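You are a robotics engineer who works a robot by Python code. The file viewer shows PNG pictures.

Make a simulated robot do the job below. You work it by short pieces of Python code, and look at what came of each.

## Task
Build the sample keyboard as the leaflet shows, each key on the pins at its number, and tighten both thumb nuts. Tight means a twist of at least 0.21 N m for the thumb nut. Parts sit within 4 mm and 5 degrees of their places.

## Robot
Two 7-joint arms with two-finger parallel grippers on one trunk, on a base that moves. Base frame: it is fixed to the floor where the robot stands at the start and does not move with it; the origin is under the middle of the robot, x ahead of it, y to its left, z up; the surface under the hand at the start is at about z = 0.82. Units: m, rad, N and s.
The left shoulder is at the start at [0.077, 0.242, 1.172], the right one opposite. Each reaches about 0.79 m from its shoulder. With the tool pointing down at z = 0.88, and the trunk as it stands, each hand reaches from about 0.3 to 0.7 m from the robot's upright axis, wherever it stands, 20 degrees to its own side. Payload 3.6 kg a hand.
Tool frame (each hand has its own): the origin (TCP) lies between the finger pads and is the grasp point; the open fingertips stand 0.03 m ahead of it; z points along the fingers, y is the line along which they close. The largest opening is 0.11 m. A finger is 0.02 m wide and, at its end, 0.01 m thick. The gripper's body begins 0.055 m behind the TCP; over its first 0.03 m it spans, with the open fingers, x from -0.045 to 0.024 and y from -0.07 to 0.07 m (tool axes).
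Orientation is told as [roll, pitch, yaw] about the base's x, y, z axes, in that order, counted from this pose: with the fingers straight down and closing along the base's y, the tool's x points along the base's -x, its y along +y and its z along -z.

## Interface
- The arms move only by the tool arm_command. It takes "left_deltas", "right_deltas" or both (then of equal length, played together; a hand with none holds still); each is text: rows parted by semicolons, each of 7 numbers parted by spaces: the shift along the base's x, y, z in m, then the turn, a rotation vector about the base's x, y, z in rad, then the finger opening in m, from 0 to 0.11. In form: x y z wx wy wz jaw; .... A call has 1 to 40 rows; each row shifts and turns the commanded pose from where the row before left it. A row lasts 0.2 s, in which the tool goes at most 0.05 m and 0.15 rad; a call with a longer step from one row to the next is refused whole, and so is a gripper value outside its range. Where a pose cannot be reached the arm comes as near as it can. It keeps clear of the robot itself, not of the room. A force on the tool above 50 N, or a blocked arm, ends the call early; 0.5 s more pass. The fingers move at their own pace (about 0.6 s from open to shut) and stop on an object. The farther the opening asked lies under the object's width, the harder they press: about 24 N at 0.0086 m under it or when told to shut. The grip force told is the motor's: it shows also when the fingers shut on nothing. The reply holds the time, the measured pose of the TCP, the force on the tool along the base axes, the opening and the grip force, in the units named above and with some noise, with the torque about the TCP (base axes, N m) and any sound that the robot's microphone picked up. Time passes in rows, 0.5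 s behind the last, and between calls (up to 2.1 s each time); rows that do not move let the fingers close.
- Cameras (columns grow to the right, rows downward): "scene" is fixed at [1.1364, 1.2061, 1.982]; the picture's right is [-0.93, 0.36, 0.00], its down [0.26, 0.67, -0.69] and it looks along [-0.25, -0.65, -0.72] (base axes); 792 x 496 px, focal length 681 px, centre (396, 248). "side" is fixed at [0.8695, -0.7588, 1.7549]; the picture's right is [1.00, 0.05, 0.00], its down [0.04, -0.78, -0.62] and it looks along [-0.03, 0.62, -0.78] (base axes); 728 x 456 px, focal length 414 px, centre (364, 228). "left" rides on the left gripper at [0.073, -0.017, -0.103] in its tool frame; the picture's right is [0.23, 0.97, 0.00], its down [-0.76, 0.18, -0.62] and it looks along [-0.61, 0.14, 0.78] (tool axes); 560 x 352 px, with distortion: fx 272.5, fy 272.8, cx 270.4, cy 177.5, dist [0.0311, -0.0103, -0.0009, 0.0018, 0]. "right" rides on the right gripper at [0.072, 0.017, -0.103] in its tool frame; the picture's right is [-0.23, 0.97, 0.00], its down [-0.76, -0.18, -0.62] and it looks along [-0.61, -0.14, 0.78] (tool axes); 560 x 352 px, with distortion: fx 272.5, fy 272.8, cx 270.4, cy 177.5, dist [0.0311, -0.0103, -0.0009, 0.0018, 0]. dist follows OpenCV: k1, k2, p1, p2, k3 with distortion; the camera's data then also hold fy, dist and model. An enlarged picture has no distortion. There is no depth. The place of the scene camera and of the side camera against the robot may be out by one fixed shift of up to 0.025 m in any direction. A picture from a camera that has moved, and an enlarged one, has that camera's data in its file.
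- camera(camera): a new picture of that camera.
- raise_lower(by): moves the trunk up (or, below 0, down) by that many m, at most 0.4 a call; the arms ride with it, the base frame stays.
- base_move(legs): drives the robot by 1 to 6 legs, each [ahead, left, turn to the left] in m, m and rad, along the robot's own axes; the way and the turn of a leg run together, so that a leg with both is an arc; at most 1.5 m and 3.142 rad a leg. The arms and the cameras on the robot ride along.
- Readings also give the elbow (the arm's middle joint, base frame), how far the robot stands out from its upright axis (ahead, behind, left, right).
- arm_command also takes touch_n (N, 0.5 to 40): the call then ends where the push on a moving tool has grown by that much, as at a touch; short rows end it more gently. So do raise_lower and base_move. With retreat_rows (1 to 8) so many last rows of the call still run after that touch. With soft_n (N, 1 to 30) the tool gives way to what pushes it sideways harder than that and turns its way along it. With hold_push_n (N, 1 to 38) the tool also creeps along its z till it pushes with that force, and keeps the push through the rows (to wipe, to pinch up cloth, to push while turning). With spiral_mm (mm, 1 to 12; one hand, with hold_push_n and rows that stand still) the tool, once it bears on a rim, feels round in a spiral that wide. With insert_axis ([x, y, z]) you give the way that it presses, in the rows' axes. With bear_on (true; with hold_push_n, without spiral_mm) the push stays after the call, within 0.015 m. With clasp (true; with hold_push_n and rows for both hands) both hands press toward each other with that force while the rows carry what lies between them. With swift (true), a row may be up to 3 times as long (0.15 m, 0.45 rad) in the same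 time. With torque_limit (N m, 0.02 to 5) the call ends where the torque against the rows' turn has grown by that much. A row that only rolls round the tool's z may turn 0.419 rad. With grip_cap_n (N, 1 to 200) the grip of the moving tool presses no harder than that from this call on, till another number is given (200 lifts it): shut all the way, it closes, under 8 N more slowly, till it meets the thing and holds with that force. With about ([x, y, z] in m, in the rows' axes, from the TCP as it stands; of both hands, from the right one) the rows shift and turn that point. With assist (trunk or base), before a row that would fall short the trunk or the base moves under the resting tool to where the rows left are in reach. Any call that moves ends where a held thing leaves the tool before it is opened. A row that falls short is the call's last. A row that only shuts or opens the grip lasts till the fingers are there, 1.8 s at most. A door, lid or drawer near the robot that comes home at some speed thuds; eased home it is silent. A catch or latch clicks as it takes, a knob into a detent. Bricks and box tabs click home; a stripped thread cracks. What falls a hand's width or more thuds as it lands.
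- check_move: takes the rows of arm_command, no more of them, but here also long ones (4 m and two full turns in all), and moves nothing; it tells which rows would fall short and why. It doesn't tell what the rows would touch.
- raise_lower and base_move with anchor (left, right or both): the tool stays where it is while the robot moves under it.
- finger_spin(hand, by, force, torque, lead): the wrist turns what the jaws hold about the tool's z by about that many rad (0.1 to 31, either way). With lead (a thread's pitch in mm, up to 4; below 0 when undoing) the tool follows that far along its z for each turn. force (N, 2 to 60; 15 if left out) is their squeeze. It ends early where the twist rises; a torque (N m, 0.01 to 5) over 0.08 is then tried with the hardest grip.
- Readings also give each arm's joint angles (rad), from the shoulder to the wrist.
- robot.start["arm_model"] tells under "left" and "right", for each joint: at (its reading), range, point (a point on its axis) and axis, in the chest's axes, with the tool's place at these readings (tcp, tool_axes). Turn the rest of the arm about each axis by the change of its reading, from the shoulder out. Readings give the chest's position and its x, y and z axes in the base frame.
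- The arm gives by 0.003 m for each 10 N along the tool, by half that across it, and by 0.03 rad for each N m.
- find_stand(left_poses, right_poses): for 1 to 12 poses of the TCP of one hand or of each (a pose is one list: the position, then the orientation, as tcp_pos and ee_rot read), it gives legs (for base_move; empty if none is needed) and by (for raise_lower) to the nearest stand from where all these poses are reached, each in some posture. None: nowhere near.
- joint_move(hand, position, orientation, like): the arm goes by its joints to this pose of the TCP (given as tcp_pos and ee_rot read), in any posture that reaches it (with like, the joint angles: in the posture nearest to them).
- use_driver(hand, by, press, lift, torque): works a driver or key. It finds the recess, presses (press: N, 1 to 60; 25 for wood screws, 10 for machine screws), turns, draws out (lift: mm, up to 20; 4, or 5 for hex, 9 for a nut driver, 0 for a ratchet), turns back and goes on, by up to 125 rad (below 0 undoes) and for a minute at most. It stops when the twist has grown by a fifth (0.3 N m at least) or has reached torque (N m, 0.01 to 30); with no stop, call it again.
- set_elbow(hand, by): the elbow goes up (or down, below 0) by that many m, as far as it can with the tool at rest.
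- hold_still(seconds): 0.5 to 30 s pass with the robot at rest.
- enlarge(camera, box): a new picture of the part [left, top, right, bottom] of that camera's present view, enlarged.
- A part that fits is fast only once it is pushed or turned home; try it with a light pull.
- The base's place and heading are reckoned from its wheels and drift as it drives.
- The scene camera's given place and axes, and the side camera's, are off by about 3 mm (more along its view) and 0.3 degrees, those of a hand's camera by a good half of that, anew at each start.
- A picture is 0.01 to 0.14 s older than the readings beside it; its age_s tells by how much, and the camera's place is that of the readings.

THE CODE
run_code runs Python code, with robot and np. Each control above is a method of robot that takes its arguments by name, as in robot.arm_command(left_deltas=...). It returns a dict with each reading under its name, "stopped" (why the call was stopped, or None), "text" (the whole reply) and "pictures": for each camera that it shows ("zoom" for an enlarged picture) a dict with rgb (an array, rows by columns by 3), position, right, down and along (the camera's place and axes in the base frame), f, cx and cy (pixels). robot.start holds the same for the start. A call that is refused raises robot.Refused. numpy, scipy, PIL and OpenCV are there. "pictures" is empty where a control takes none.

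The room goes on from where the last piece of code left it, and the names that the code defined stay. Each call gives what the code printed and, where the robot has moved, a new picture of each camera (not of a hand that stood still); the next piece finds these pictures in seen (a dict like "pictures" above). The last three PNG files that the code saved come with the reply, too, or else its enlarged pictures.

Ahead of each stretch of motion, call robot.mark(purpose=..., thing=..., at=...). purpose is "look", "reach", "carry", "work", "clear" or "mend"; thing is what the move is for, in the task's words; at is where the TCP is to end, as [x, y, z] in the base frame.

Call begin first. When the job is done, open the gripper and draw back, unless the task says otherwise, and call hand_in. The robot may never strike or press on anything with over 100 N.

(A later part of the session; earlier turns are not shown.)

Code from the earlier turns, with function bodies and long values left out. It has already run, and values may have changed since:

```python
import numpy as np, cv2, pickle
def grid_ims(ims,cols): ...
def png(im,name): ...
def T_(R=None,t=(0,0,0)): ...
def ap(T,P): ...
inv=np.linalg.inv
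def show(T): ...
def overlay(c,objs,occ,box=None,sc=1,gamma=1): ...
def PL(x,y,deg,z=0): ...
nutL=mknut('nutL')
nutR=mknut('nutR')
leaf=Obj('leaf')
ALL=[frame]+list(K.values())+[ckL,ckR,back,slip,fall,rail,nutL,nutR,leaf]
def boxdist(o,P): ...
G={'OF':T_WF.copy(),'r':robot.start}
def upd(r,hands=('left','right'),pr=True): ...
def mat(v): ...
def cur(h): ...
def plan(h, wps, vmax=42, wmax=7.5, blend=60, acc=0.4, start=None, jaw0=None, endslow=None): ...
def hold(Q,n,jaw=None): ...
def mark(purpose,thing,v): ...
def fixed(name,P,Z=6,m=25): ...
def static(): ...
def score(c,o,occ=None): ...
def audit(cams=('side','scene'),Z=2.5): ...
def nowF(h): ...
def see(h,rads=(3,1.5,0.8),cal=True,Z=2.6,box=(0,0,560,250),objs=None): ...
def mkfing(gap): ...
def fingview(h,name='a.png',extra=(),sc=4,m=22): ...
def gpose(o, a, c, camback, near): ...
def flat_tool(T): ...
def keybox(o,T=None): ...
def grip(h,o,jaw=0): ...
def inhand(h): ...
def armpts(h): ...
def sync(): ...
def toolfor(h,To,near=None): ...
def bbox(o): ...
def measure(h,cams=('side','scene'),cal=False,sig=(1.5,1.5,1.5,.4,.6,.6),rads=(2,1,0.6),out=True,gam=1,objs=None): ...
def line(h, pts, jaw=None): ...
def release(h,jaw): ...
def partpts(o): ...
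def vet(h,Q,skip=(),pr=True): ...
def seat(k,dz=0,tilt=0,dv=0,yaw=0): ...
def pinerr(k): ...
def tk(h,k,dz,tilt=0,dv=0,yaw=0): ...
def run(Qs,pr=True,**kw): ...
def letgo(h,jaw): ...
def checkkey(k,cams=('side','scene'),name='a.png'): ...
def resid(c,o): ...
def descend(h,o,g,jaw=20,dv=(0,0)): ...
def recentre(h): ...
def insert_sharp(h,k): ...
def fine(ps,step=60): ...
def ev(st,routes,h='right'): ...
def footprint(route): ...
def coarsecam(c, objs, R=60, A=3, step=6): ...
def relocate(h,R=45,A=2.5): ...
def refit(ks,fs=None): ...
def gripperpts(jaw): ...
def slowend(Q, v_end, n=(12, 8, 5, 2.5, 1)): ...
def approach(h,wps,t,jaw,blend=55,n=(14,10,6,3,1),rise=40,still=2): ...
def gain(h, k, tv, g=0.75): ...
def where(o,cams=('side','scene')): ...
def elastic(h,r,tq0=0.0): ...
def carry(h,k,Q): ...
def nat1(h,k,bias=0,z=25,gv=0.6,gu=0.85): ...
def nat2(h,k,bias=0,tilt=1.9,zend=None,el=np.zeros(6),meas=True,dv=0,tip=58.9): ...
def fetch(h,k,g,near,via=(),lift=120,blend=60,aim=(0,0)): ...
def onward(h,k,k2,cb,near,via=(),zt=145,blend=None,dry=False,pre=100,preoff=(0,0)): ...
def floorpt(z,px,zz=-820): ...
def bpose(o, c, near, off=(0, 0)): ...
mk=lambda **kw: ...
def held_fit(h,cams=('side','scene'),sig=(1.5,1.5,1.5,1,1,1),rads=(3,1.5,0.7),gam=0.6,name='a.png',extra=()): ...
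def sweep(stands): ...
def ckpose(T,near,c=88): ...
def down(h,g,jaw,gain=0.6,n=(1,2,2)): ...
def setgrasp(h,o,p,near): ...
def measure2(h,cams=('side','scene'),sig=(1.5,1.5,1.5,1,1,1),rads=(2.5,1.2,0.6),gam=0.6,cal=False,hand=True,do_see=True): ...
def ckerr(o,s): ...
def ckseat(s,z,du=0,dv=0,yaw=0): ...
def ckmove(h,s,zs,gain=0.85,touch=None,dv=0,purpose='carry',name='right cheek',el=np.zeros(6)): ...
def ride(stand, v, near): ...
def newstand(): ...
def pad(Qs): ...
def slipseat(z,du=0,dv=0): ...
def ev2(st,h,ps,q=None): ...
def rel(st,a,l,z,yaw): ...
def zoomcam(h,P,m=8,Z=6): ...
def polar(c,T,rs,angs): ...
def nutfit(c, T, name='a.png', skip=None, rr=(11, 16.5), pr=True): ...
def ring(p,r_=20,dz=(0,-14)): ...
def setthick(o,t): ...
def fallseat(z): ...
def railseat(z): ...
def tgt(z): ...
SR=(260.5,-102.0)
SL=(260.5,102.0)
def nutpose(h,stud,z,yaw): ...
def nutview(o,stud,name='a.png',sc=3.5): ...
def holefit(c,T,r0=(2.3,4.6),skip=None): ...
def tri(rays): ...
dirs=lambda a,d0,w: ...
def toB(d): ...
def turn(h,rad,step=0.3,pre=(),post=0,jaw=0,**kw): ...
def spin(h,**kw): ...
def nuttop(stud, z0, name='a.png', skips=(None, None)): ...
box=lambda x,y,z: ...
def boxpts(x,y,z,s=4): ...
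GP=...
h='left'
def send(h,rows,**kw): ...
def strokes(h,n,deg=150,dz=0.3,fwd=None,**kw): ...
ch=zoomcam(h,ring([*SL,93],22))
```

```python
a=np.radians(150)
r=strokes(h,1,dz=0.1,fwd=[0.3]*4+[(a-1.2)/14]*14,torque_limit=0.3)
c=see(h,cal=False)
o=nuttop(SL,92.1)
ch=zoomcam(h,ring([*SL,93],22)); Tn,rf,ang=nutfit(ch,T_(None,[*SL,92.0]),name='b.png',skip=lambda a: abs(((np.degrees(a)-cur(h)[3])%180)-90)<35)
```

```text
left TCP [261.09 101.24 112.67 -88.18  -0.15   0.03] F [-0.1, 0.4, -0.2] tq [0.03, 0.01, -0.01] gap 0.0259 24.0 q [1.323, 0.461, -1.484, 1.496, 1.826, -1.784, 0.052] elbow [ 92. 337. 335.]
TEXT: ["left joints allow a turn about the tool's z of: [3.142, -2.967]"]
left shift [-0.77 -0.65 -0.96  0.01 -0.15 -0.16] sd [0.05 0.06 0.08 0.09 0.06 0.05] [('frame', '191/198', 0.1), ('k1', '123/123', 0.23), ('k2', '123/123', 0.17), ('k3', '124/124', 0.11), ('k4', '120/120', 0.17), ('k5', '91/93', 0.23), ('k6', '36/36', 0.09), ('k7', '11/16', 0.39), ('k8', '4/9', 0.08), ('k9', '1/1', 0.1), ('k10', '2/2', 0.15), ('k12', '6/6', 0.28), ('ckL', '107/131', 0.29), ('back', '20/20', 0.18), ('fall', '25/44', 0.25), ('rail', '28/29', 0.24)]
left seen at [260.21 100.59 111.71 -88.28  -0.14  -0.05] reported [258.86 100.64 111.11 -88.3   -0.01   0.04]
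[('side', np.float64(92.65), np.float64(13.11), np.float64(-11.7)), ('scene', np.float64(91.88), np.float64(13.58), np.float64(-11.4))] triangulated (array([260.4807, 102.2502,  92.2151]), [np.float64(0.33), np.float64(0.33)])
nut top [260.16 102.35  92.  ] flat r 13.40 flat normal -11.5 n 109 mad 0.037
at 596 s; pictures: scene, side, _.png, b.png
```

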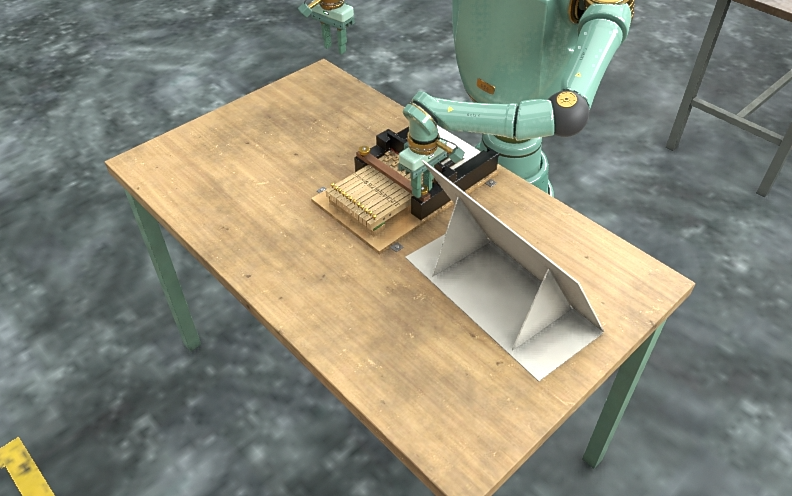

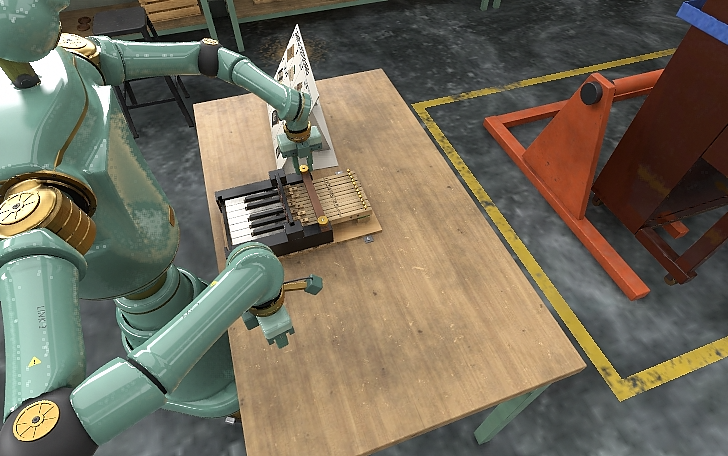

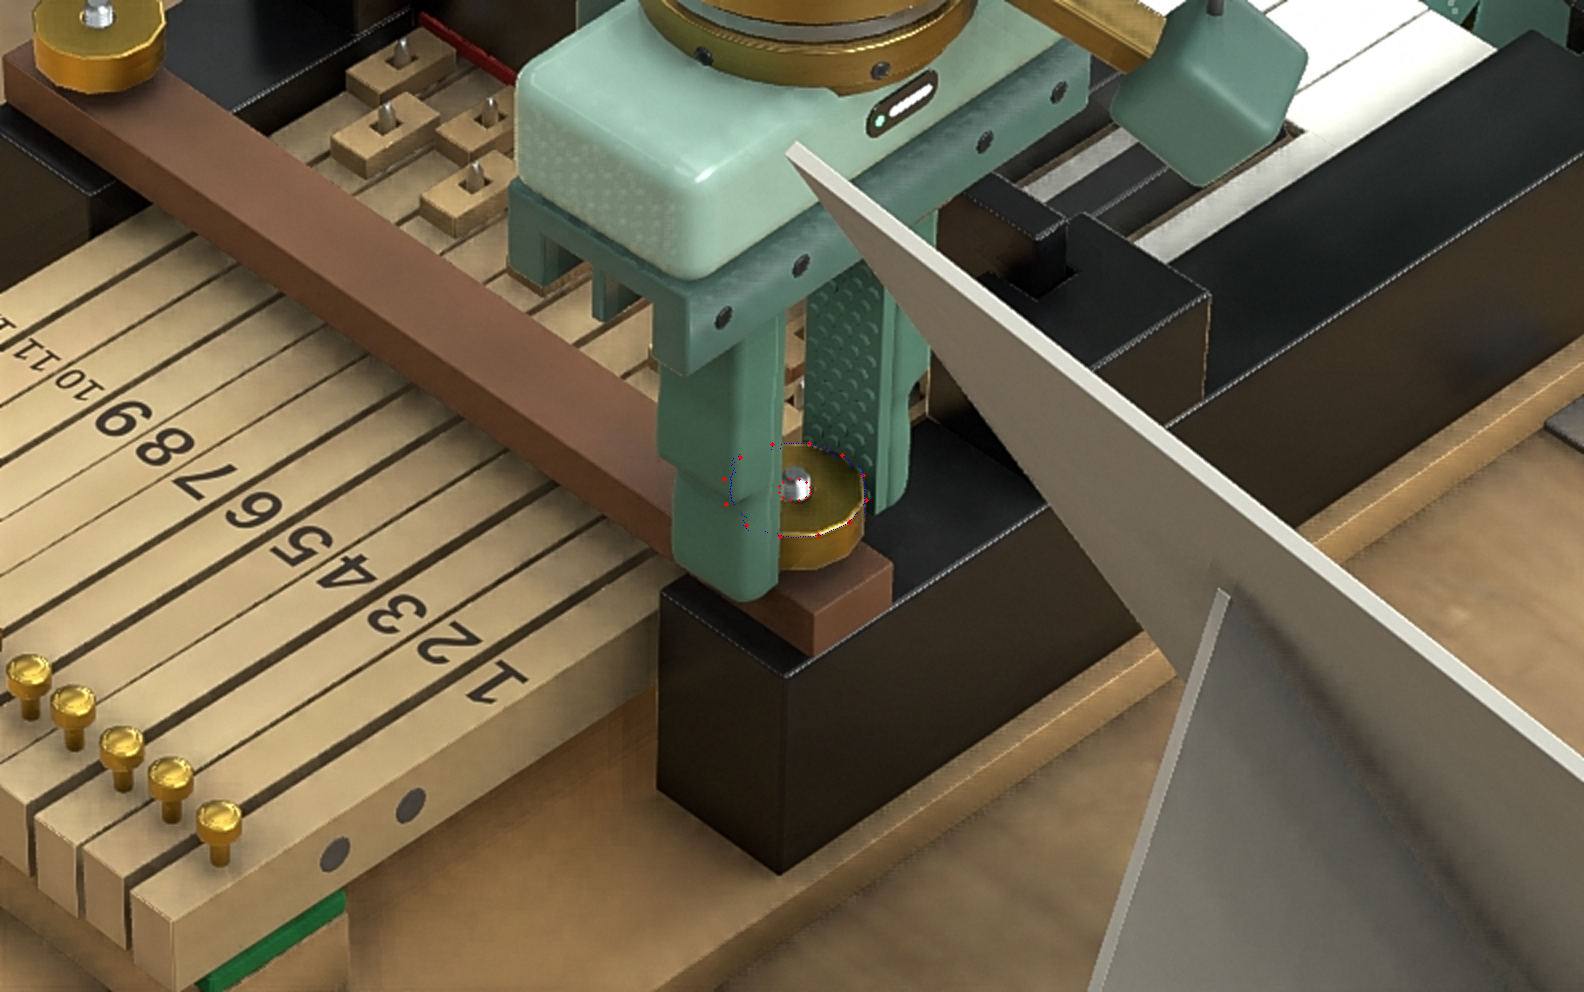

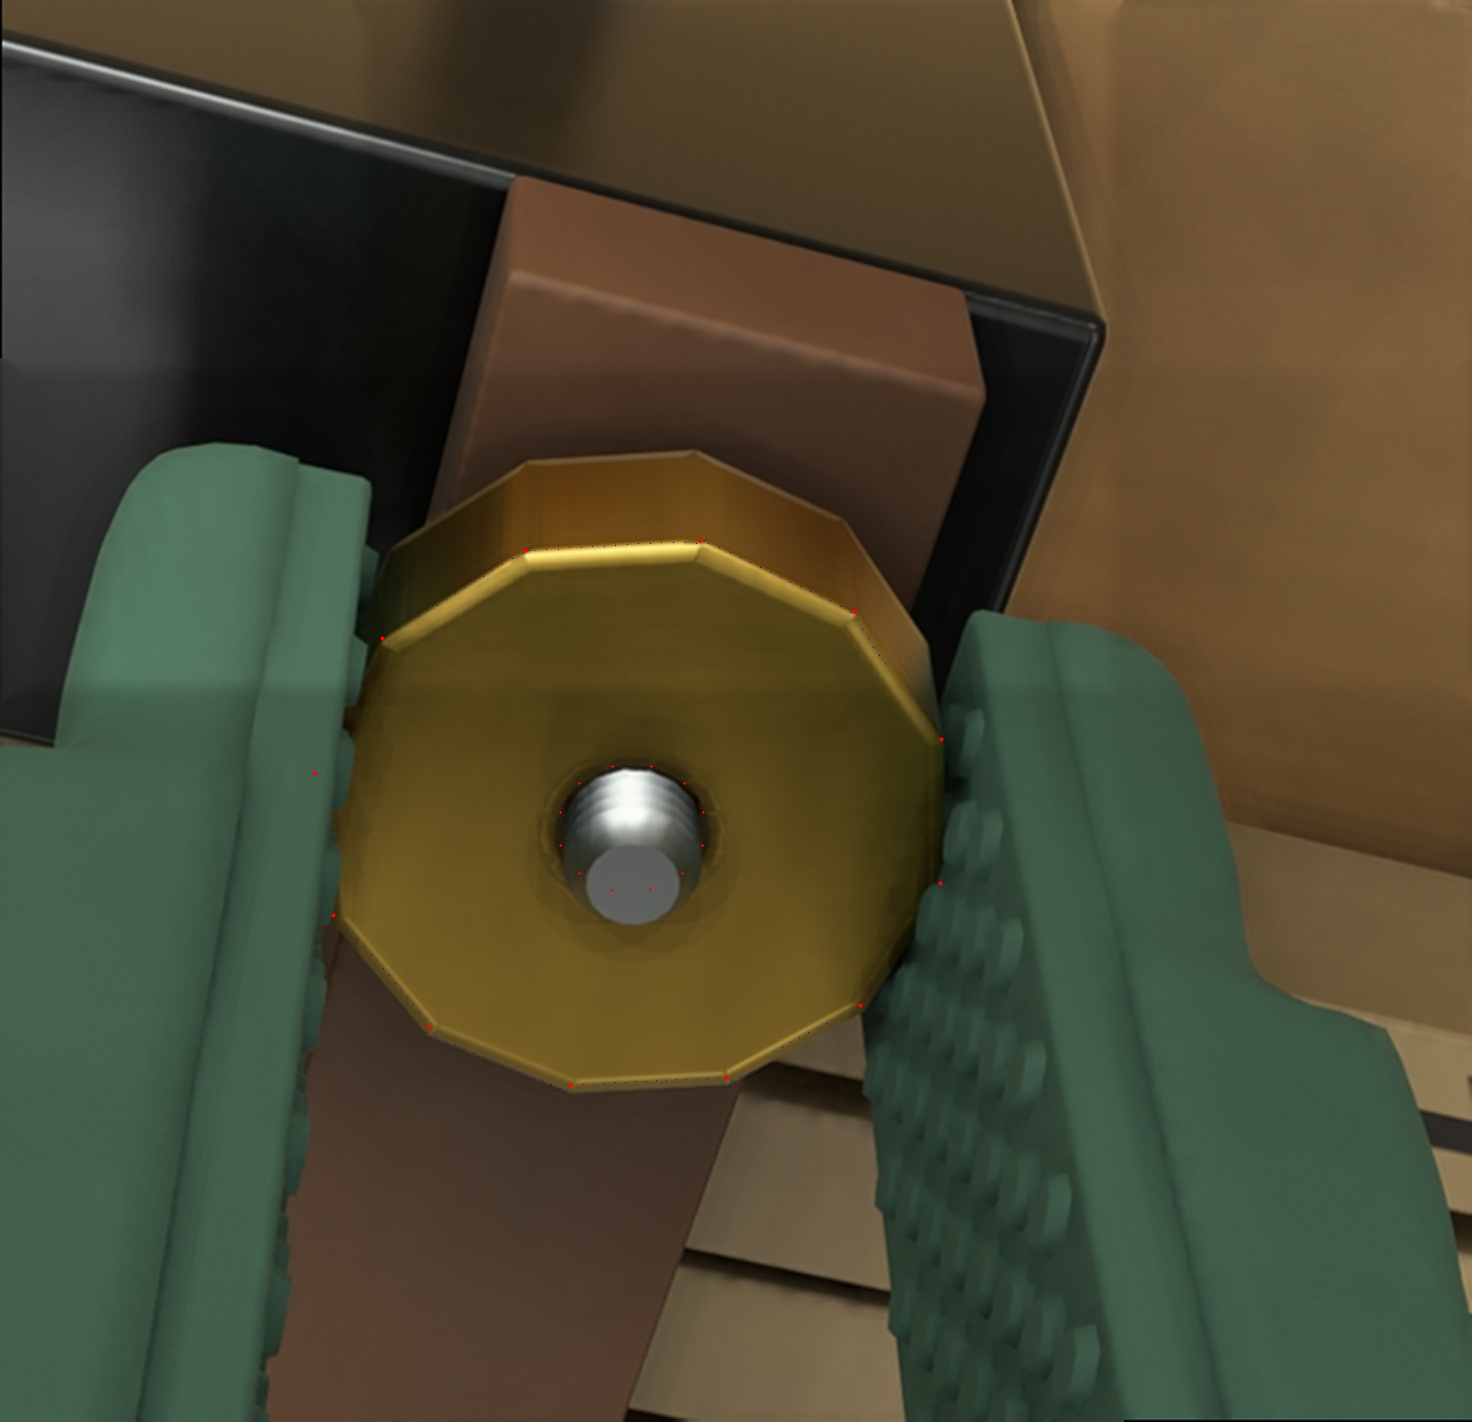

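```python
v=cur(h); nutL.T=PL(*SL,-11.5,78.1)
r=run({h:hold(np.r_[v,0][None],1,34)},pr=False)
g=np.r_[260.5,101.8,112.3,-41.5,0,0]
r=run({h:hold(line(h,[(g,6)],34),2)})
c=see(h,cal=False)
ch=zoomcam(h,ring([*SL,92],22)); Tn,rf,ang=nutfit(ch,T_(None,[*SL,92.1]),name='b.png'); print('in tool',ap(inv(nowF(h)),Tn[:3,3]))
```

```text
TEXT: ["left joints allow a turn about the tool's z of: [3.142, -2.967]"]
TEXT: ["left joints allow a turn about the tool's z of: [3.84, -2.269]"]
left rows 8 read-cmd [ 1.3  -0.28  1.07 -0.09  0.04  0.01] F [-0.31, 0.14, 0.1] tq [-0.02, -0.02, 0.01] gap 0.0338 q [1.375, 0.463, -1.555, 1.491, 1.85, -1.728, 0.85] elbow [ 93. 333. 349.]
left shift [ 1.16 -0.55  1.01 -0.12  0.08 -0.15] sd [0.06 0.07 0.13 0.07 0.09 0.05] [('frame', '83/94', 0.07), ('k1', '102/102', 0.08), ('k2', '117/117', 0.13), ('k3', '100/100', 0.05), ('k4', '72/72', 0.11), ('k5', '74/78', 0.04), ('k6', '92/96', 0.07), ('k7', '63/70', 0.07), ('k8', '63/64', 0.09), ('k9', '63/63', 0.16), ('k10', '58/59', 0.08), ('k11', '44/44', 0.2), ('k12', '31/31', 0.08), ('ckL', '75/85', 0.39), ('ckR', '9/9', 0.11), ('fall', '30/89', 0.51), ('rail', '63/68', 0.17)]
left seen at [261.74 101.36 113.31 -41.68  -0.03   0.06] reported [260.4  100.41 113.15 -41.61   0.17   0.1 ]
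nut top [259.74 102.03  92.1 ] flat r 13.33 flat normal -11.3 n 176 mad 0.034
in tool [ 1.9294 -0.8071 21.2069]
at 599 s; pictures: scene, left, side, b.png
```

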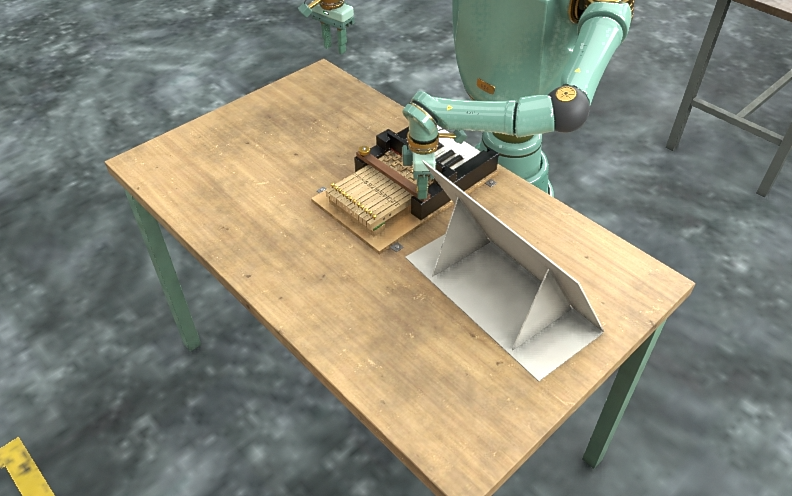

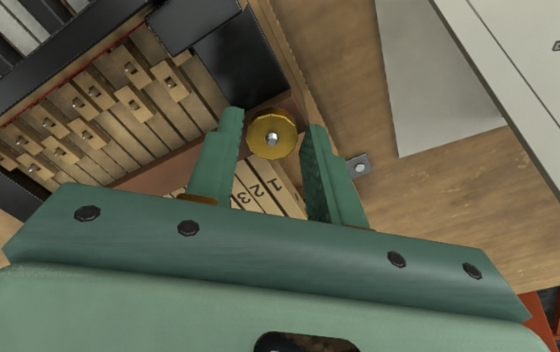

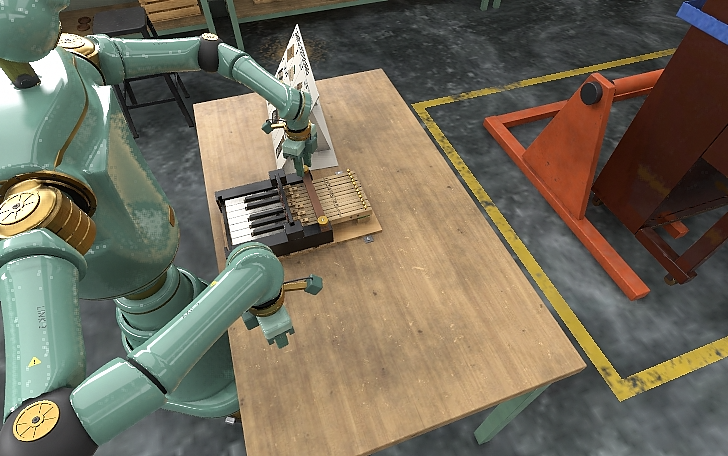

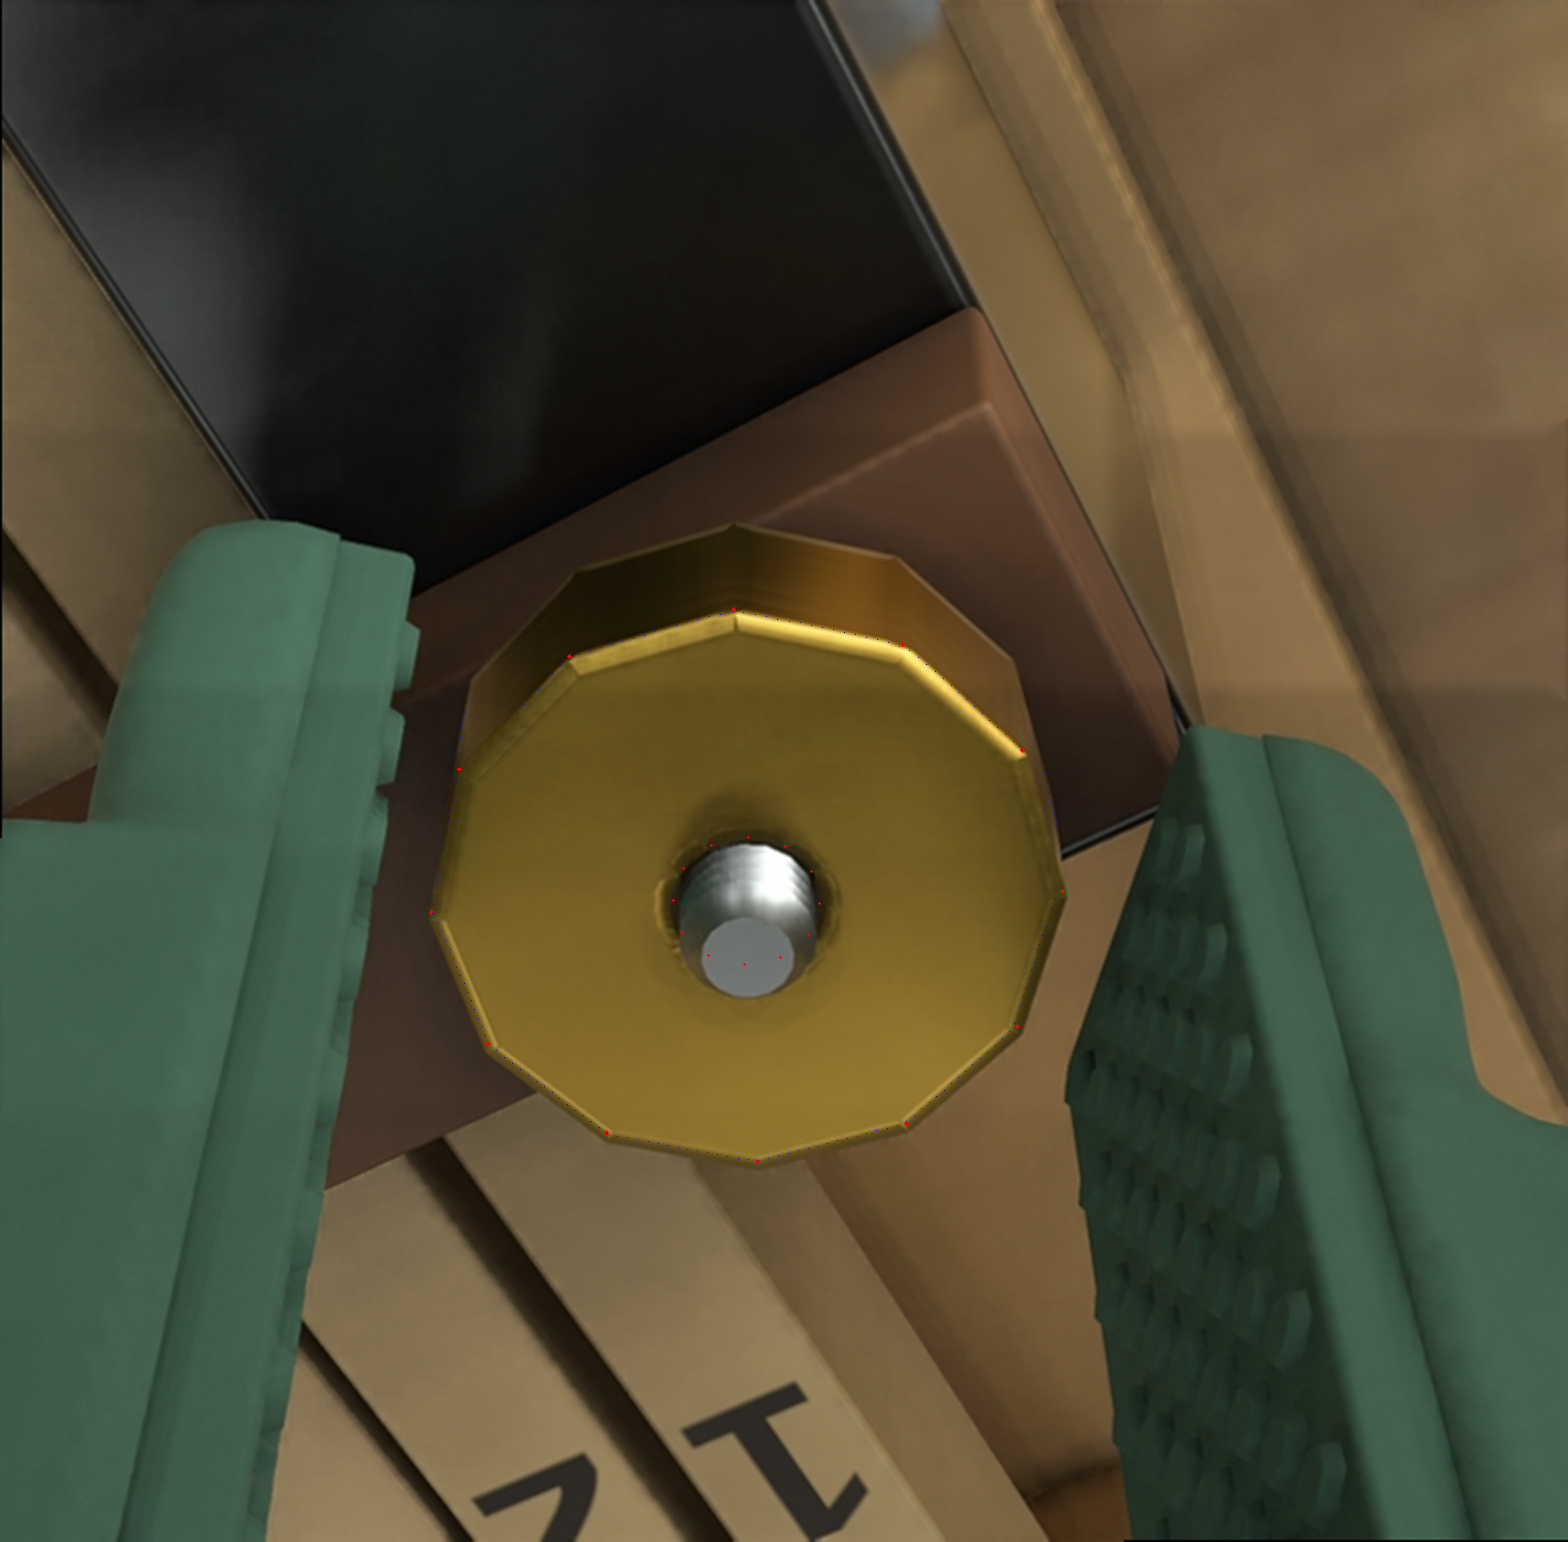

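```python
z=toB(nowF(h)[:3,2]); Z=np.zeros(3)
rows=[np.r_[toB([-1.1,0.45,-0.9])/1000,Z,0.031],np.r_[Z,Z,0.031],np.r_[Z,Z,0]]+[np.r_[Z,z*0.02,0]]*36
r=send(h,rows,torque_limit=0.3); print(r['stopped'])
c=see(h,cal=False)
ch=zoomcam(h,ring([*SL,92],22)); Tn,rf,ang=nutfit(ch,T_(None,[*SL,92.1]),name='b.png',skip=lambda a: abs(((np.degrees(a)-cur(h)[3])%180)-90)<35); print('in tool',ap(inv(nowF(h)),Tn[:3,3]))
```

```text
left TCP [260.65 102.57 111.49 -53.97  -0.11   0.14] F [-0.9, -0.3, 1.7] tq [-0.06, 0.08, -0.11] gap 0.0254 23.9 q [1.358, 0.466, -1.536, 1.494, 1.841, -1.74, 0.641] elbow [ 91. 336. 344.]
STOPPED: stopped in row 15 (left hand): the torque grew by the amount asked; the commanded pose is now the measured one
TEXT: ["left joints allow a turn about the tool's z of: [3.665, -2.443]", 'stopped in row 15 (left hand): the torque grew by the amount asked; the commanded pose is now the measured one']
stopped in row 15 (left hand): the torque grew by the amount asked; the commanded pose is now the measured one
left shift [-0.35 -0.53  0.36 -0.03  0.08 -0.01] sd [0.05 0.07 0.11 0.08 0.07 0.05] [('frame', '148/159', 0.05), ('k1', '57/57', 0.05), ('k2', '112/112', 0.12), ('k3', '120/121', 0.07), ('k4', '91/91', 0.1), ('k5', '77/80', 0.07), ('k6', '96/96', 0.09), ('k7', '58/58', 0.05), ('k8', '48/55', 0.13), ('k9', '17/17', 0.18), ('k10', '15/18', 0.25), ('k11', '5/16', 0.21), ('k12', '17/21', 0.22), ('ckL', '64/99', 0.37), ('fall', '53/129', 0.26), ('rail', '35/40', 0.25)]
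left seen at [260.36 102.07 111.85 -53.97  -0.13   0.18] reported [259.31 101.63 111.33 -53.9    0.09   0.18]
nut top [260.1  102.27  92.1 ] flat r 13.37 flat normal 14.0 n 110 mad 0.042
in tool [ 0.3179 -0.0197 19.7529]
at 603 s; pictures: scene, left, side, b.png
```

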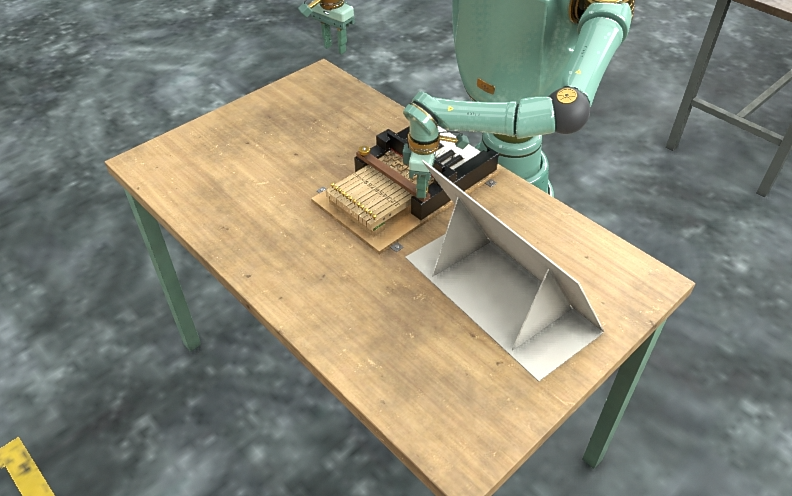

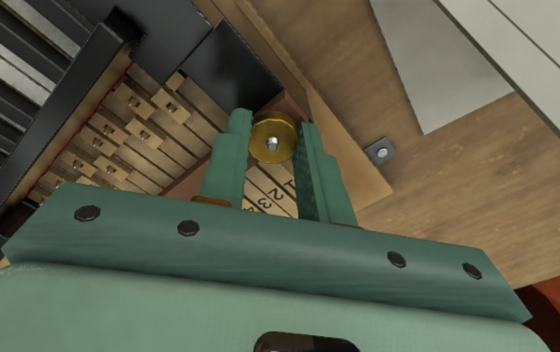

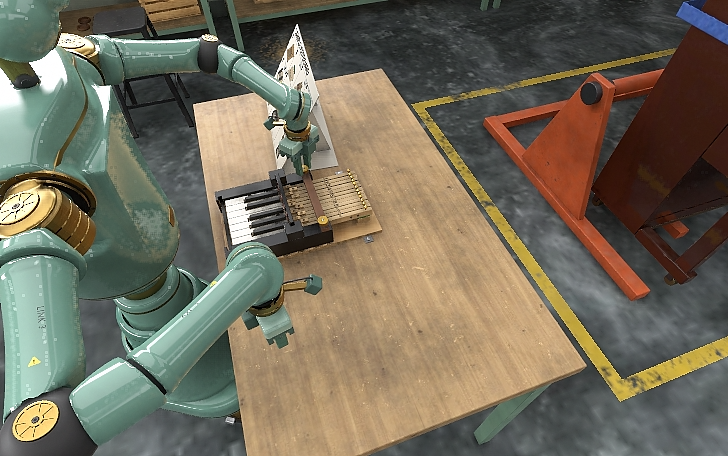

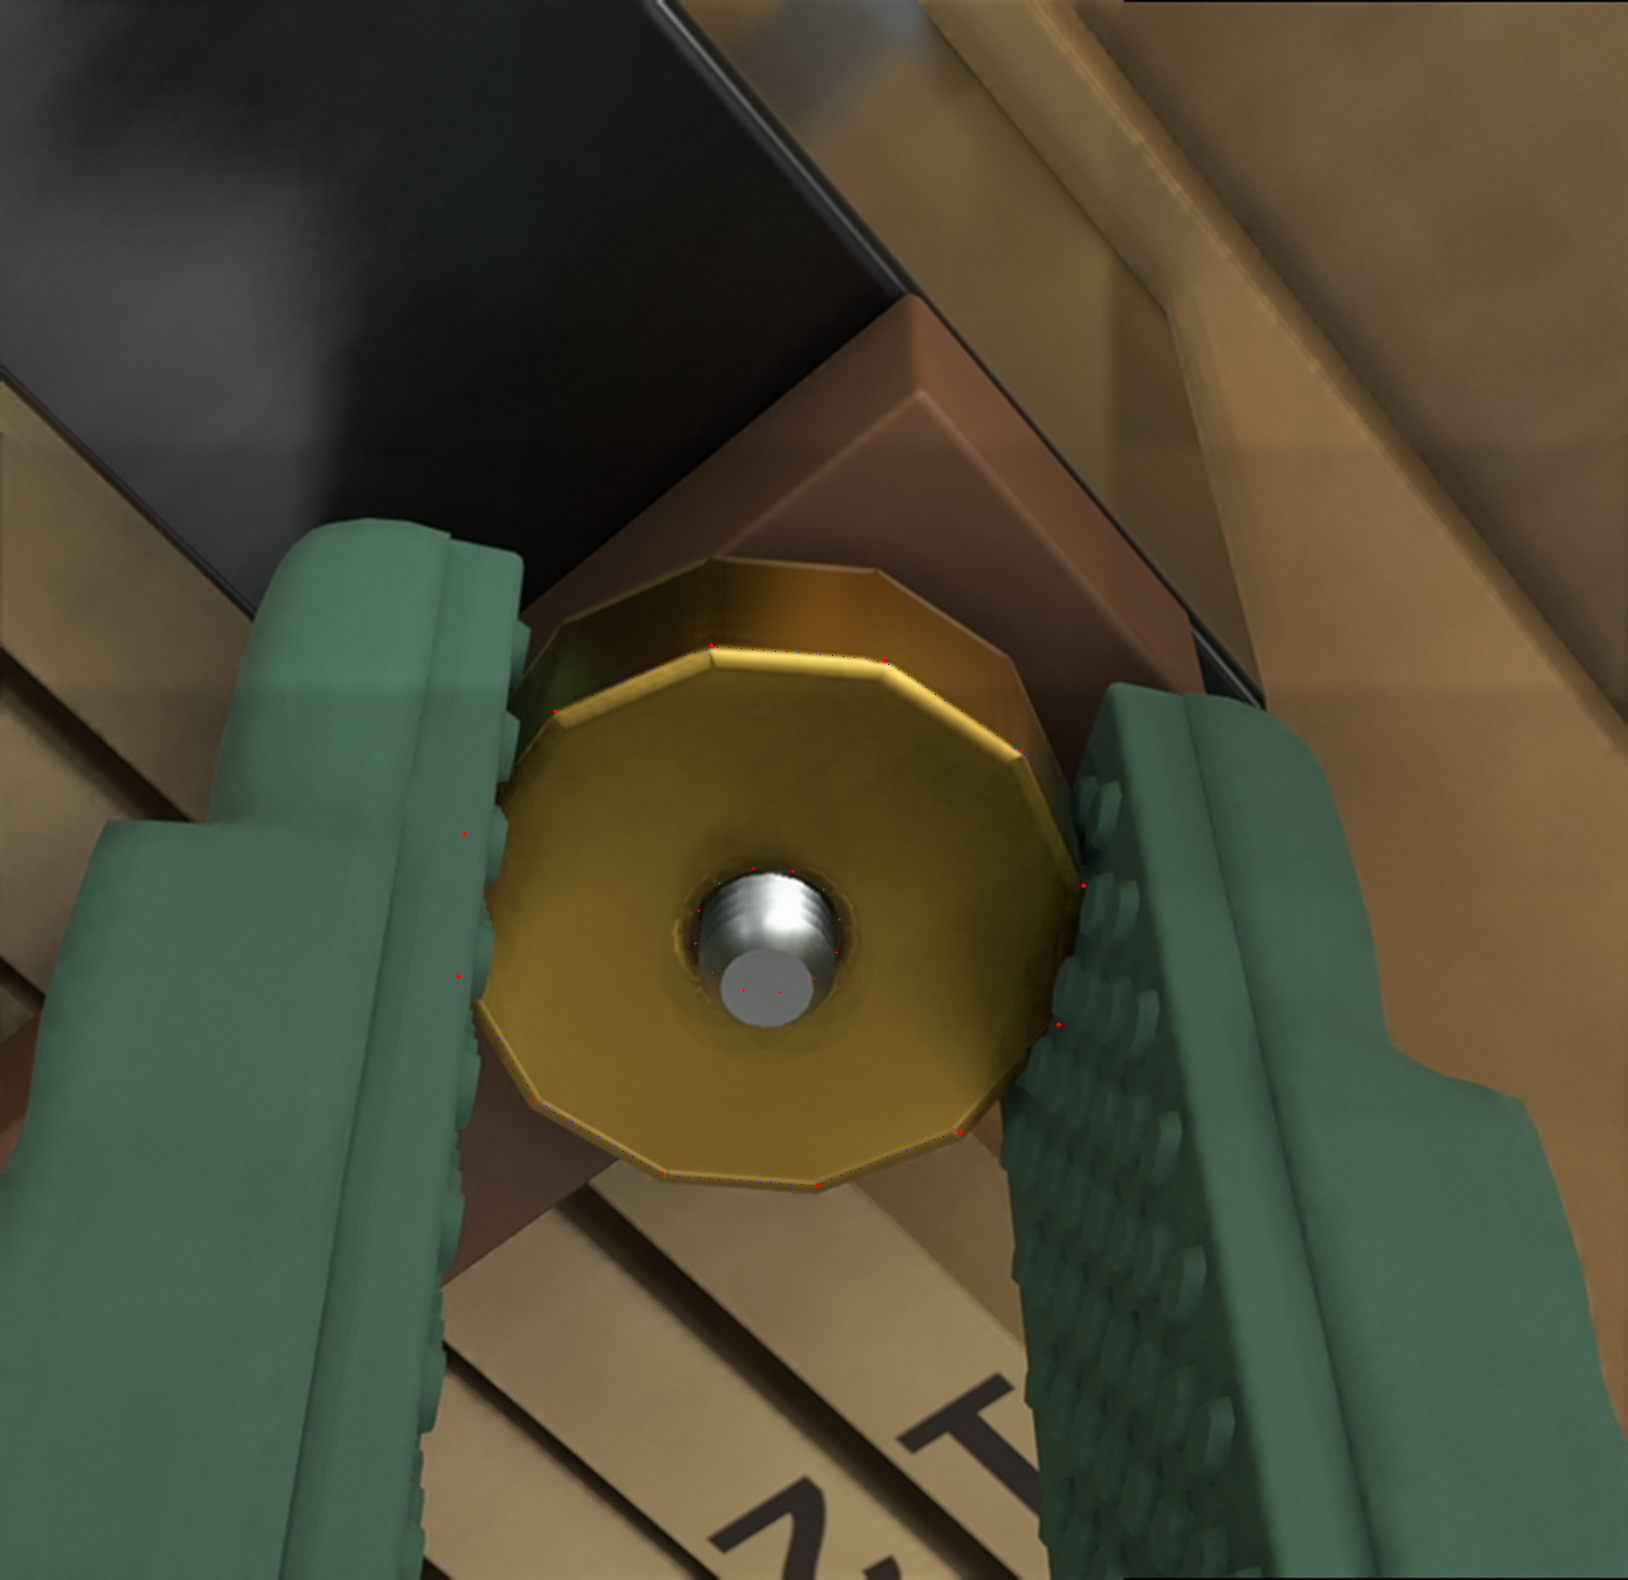

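```python
z=toB(nowF(h)[:3,2]); Z=np.zeros(3)
rows=[np.r_[Z,z*0.015,0]]*2
r=send(h,rows)
ch=zoomcam(h,ring([*SL,92],22)); Tn,rf,ang=nutfit(ch,T_(None,[*SL,92.1]),name='_.png',skip=lambda a: abs(((np.degrees(a)-cur(h)[3])%180)-90)<35)
rr=robot.camera(camera='left'); print([k_ for k_ in rr.keys()]); print(rr['text'][:400])
```

```text
left TCP [260.39 101.26 112.37 -54.47  -0.04   0.19] F [-2.0, -0.6, -0.8] tq [0.01, 0.02, 0.32] gap 0.0254 24.2 q [1.358, 0.464, -1.536, 1.494, 1.843, -1.742, 0.632] elbow [ 89. 335. 347.]
TEXT: ["left joints allow a turn about the tool's z of: [3.665, -2.443]"]
nut top [260.33 101.29  92.1 ] flat r 13.42 flat normal 13.7 n 110 mad 0.040
['stopped', 'text', 'taken', 'pictures']
taken
at 604 s; pictures: scene, side, _.png
```

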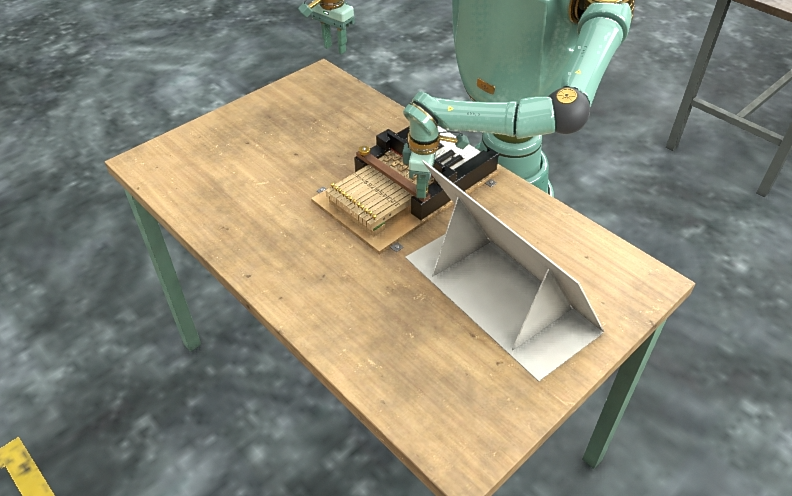

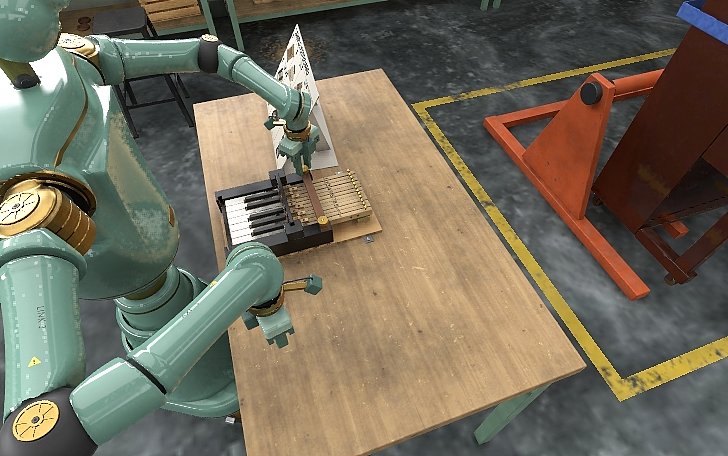

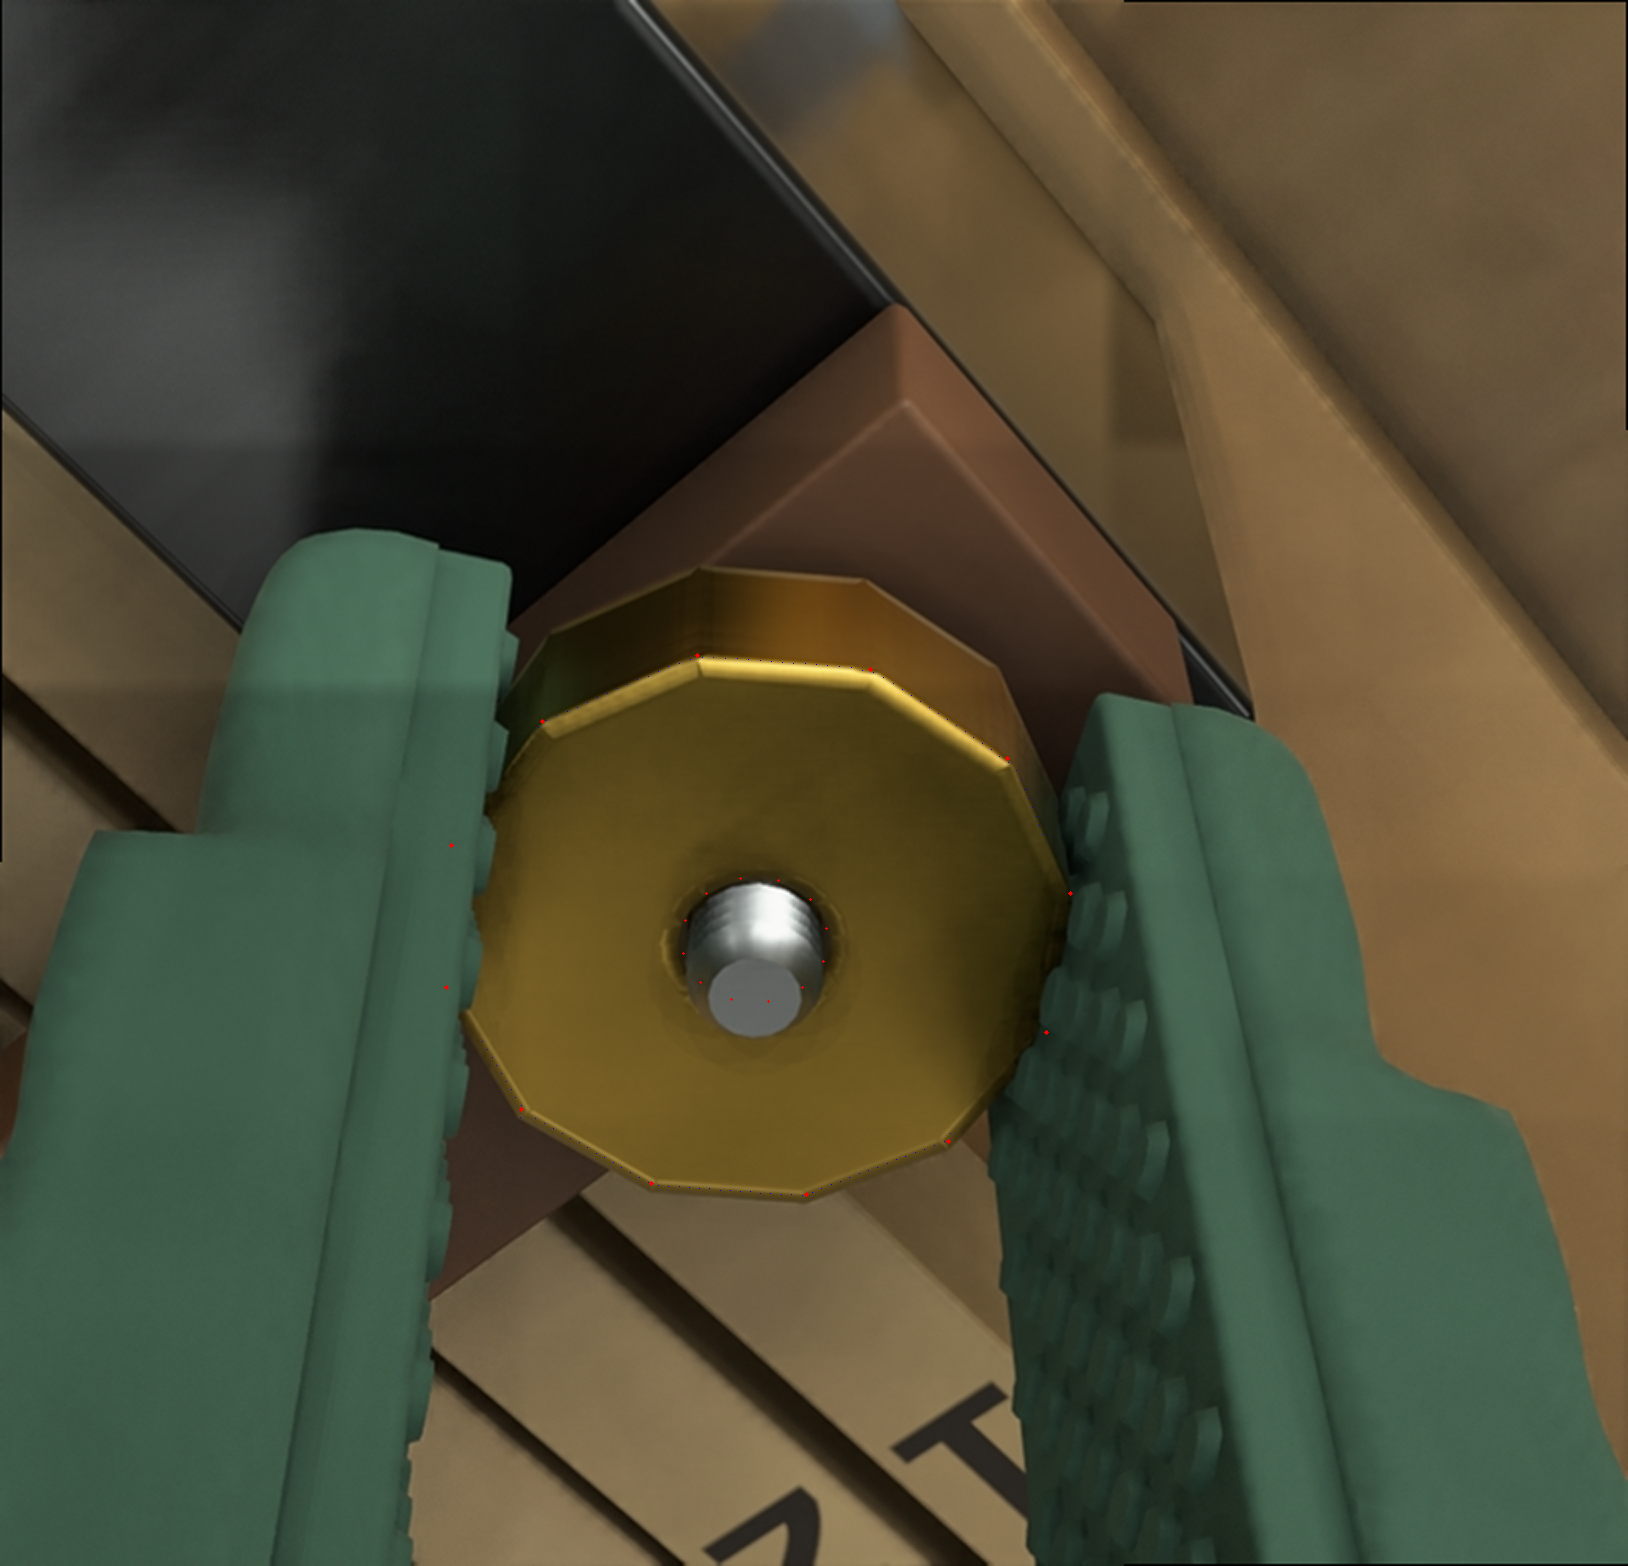

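```python
nutL.T=PL(*SL,13.7,78.1)
pkL=np.r_[rel((-240,-20,0),320,330,210,-70),0,0]
mark('clear','thumb nut',pkL)
v=cur(h); r=run({h:hold(np.r_[v,0][None],1,40)},pr=False)
v=cur(h)
Q=plan(h,[(v+[-4,-2,52,0,0,0],40),(np.r_[170,150,195,-60,0,0],40),(pkL,40)],blend=[22,50])
vet(h,Q,skip=(nutL,))
print(np.round([boxdist(leaf,ap(mat(q),GP)).min() for q in Q]))
```

```text
TEXT: ["left joints allow a turn about the tool's z of: [3.665, -2.443]"]
arm-leaf 15 15 18 27 47 71 91 111 131 151 164 169
grip-obj 5rail 14rail 26frame 40fall 47fall 68fall 89ckL 109gus 117gus 131gus 144gus 149gus
every row is in reach j7 [0.62 0.3 ] j4 [1.49 2.36]
[ 29.  30.  31.  44.  63.  81. 101. 121. 141. 161. 174. 179.]
at 605 s; pictures: scene, left, side
```

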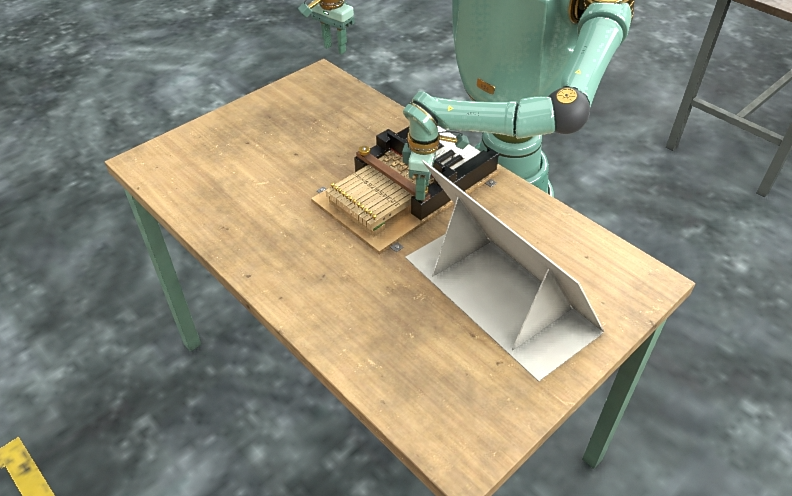

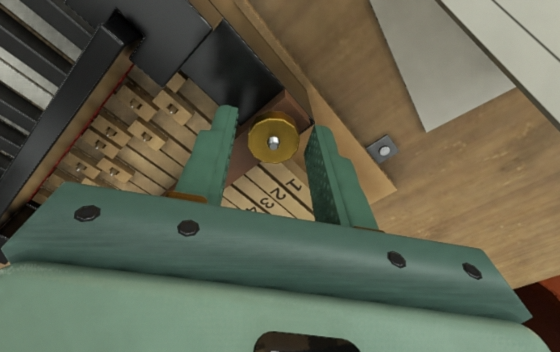

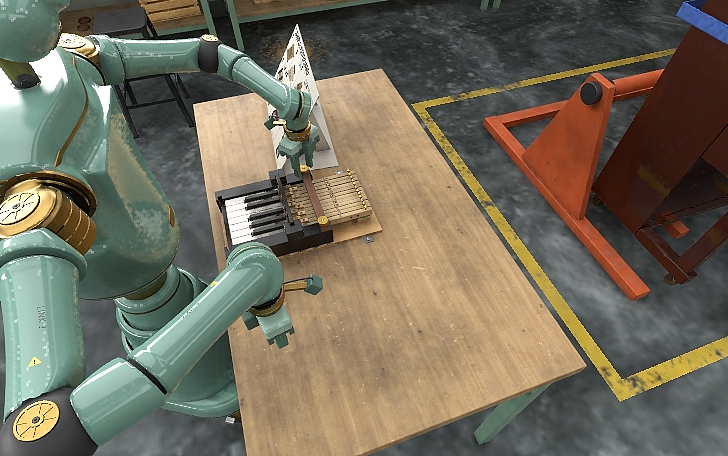

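```python
r=run({h:hold(Q,1)})
for s,n in ((SR,nutR),(SL,nutL)): o=nuttop(s,92.1)
cs=audit()
P=[[0,-130,0],[0,130,0],[430,130,0],[430,-130,0],[260,0,110],[180,100,110]]
qs=[fixed(n,P,5) for n in ('side','scene')]
png(qs[0].img,'c.png'); png(qs[1].img,'d.png')
png(grid_ims([overlay(q,static()+[nutL,nutR],ALL,gamma=0.8) for q in qs],2),'e.png')
```

```text
TEXT: ["left joints allow a turn about the tool's z of: [3.316, -2.618]"]
left rows 12 read-cmd [ 0.06  2.66 -0.92 -0.24 -0.16 -0.03] F [-0.6, -0.7, 0.4] tq [0.01, -0.01, -0.04] gap 0.0404 q [1.452, 1.435, -1.475, 2.365, 2.04, -1.824, 0.286] elbow [-115.  531.  421.]
[('side', np.float64(92.38), np.float64(13.45), np.float64(-6.5)), ('scene', np.float64(91.71), np.float64(13.42), np.float64(-6.1))] triangulated (array([ 260.5344, -101.7612,   91.9606]), [np.float64(0.22), np.float64(0.22)])
[('side', np.float64(92.57), np.float64(13.19), np.float64(12.4)), ('scene', np.float64(91.92), np.float64(13.51), np.float64(-14.4))] triangulated (array([260.4261, 102.2176,  92.1878]), [np.float64(0.3), np.float64(0.3)])
frame ['231/234 0.32', '276/282 0.41']; k1 ['181/184 0.29', '135/136 0.34']; k2 ['158/161 0.28', '135/135 0.38']; k3 ['195/198 0.39', '156/156 0.20']; k4 ['145/147 0.30', '138/139 0.31']; k5 ['209/211 0.43', '171/173 0.40']; k6 ['199/199 0.34', '182/182 0.32']; k7 ['135/136 0.17', '114/116 0.17']; k8 ['153/158 0.53', '121/127 0.62']; k9 ['123/125 0.44', '106/107 0.36']; k10 ['196/196 0.34', '155/157 0.46']; k11 ['148/148 0.46', '119/119 0.30']; k12 ['152/152 0.13', '171/172 0.11']; ckL ['172/175 0.40', '98/102 0.32']; ckR ['153/178 0.26', '140/143 0.27']; back ['13/13 0.19', '15/15 0.21']; slip ['43/50 0.23']; fall ['67/121 0.43', '85/98 0.50']; rail ['117/119 0.35', '116/123 0.24']; nutL ['24/24 0.31', '24/24 0.48'];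 nutR ['24/24 0.23', '23/24 0.36'];
at 608 s; pictures: scene, left, side, _.png, c.png, d.png
```

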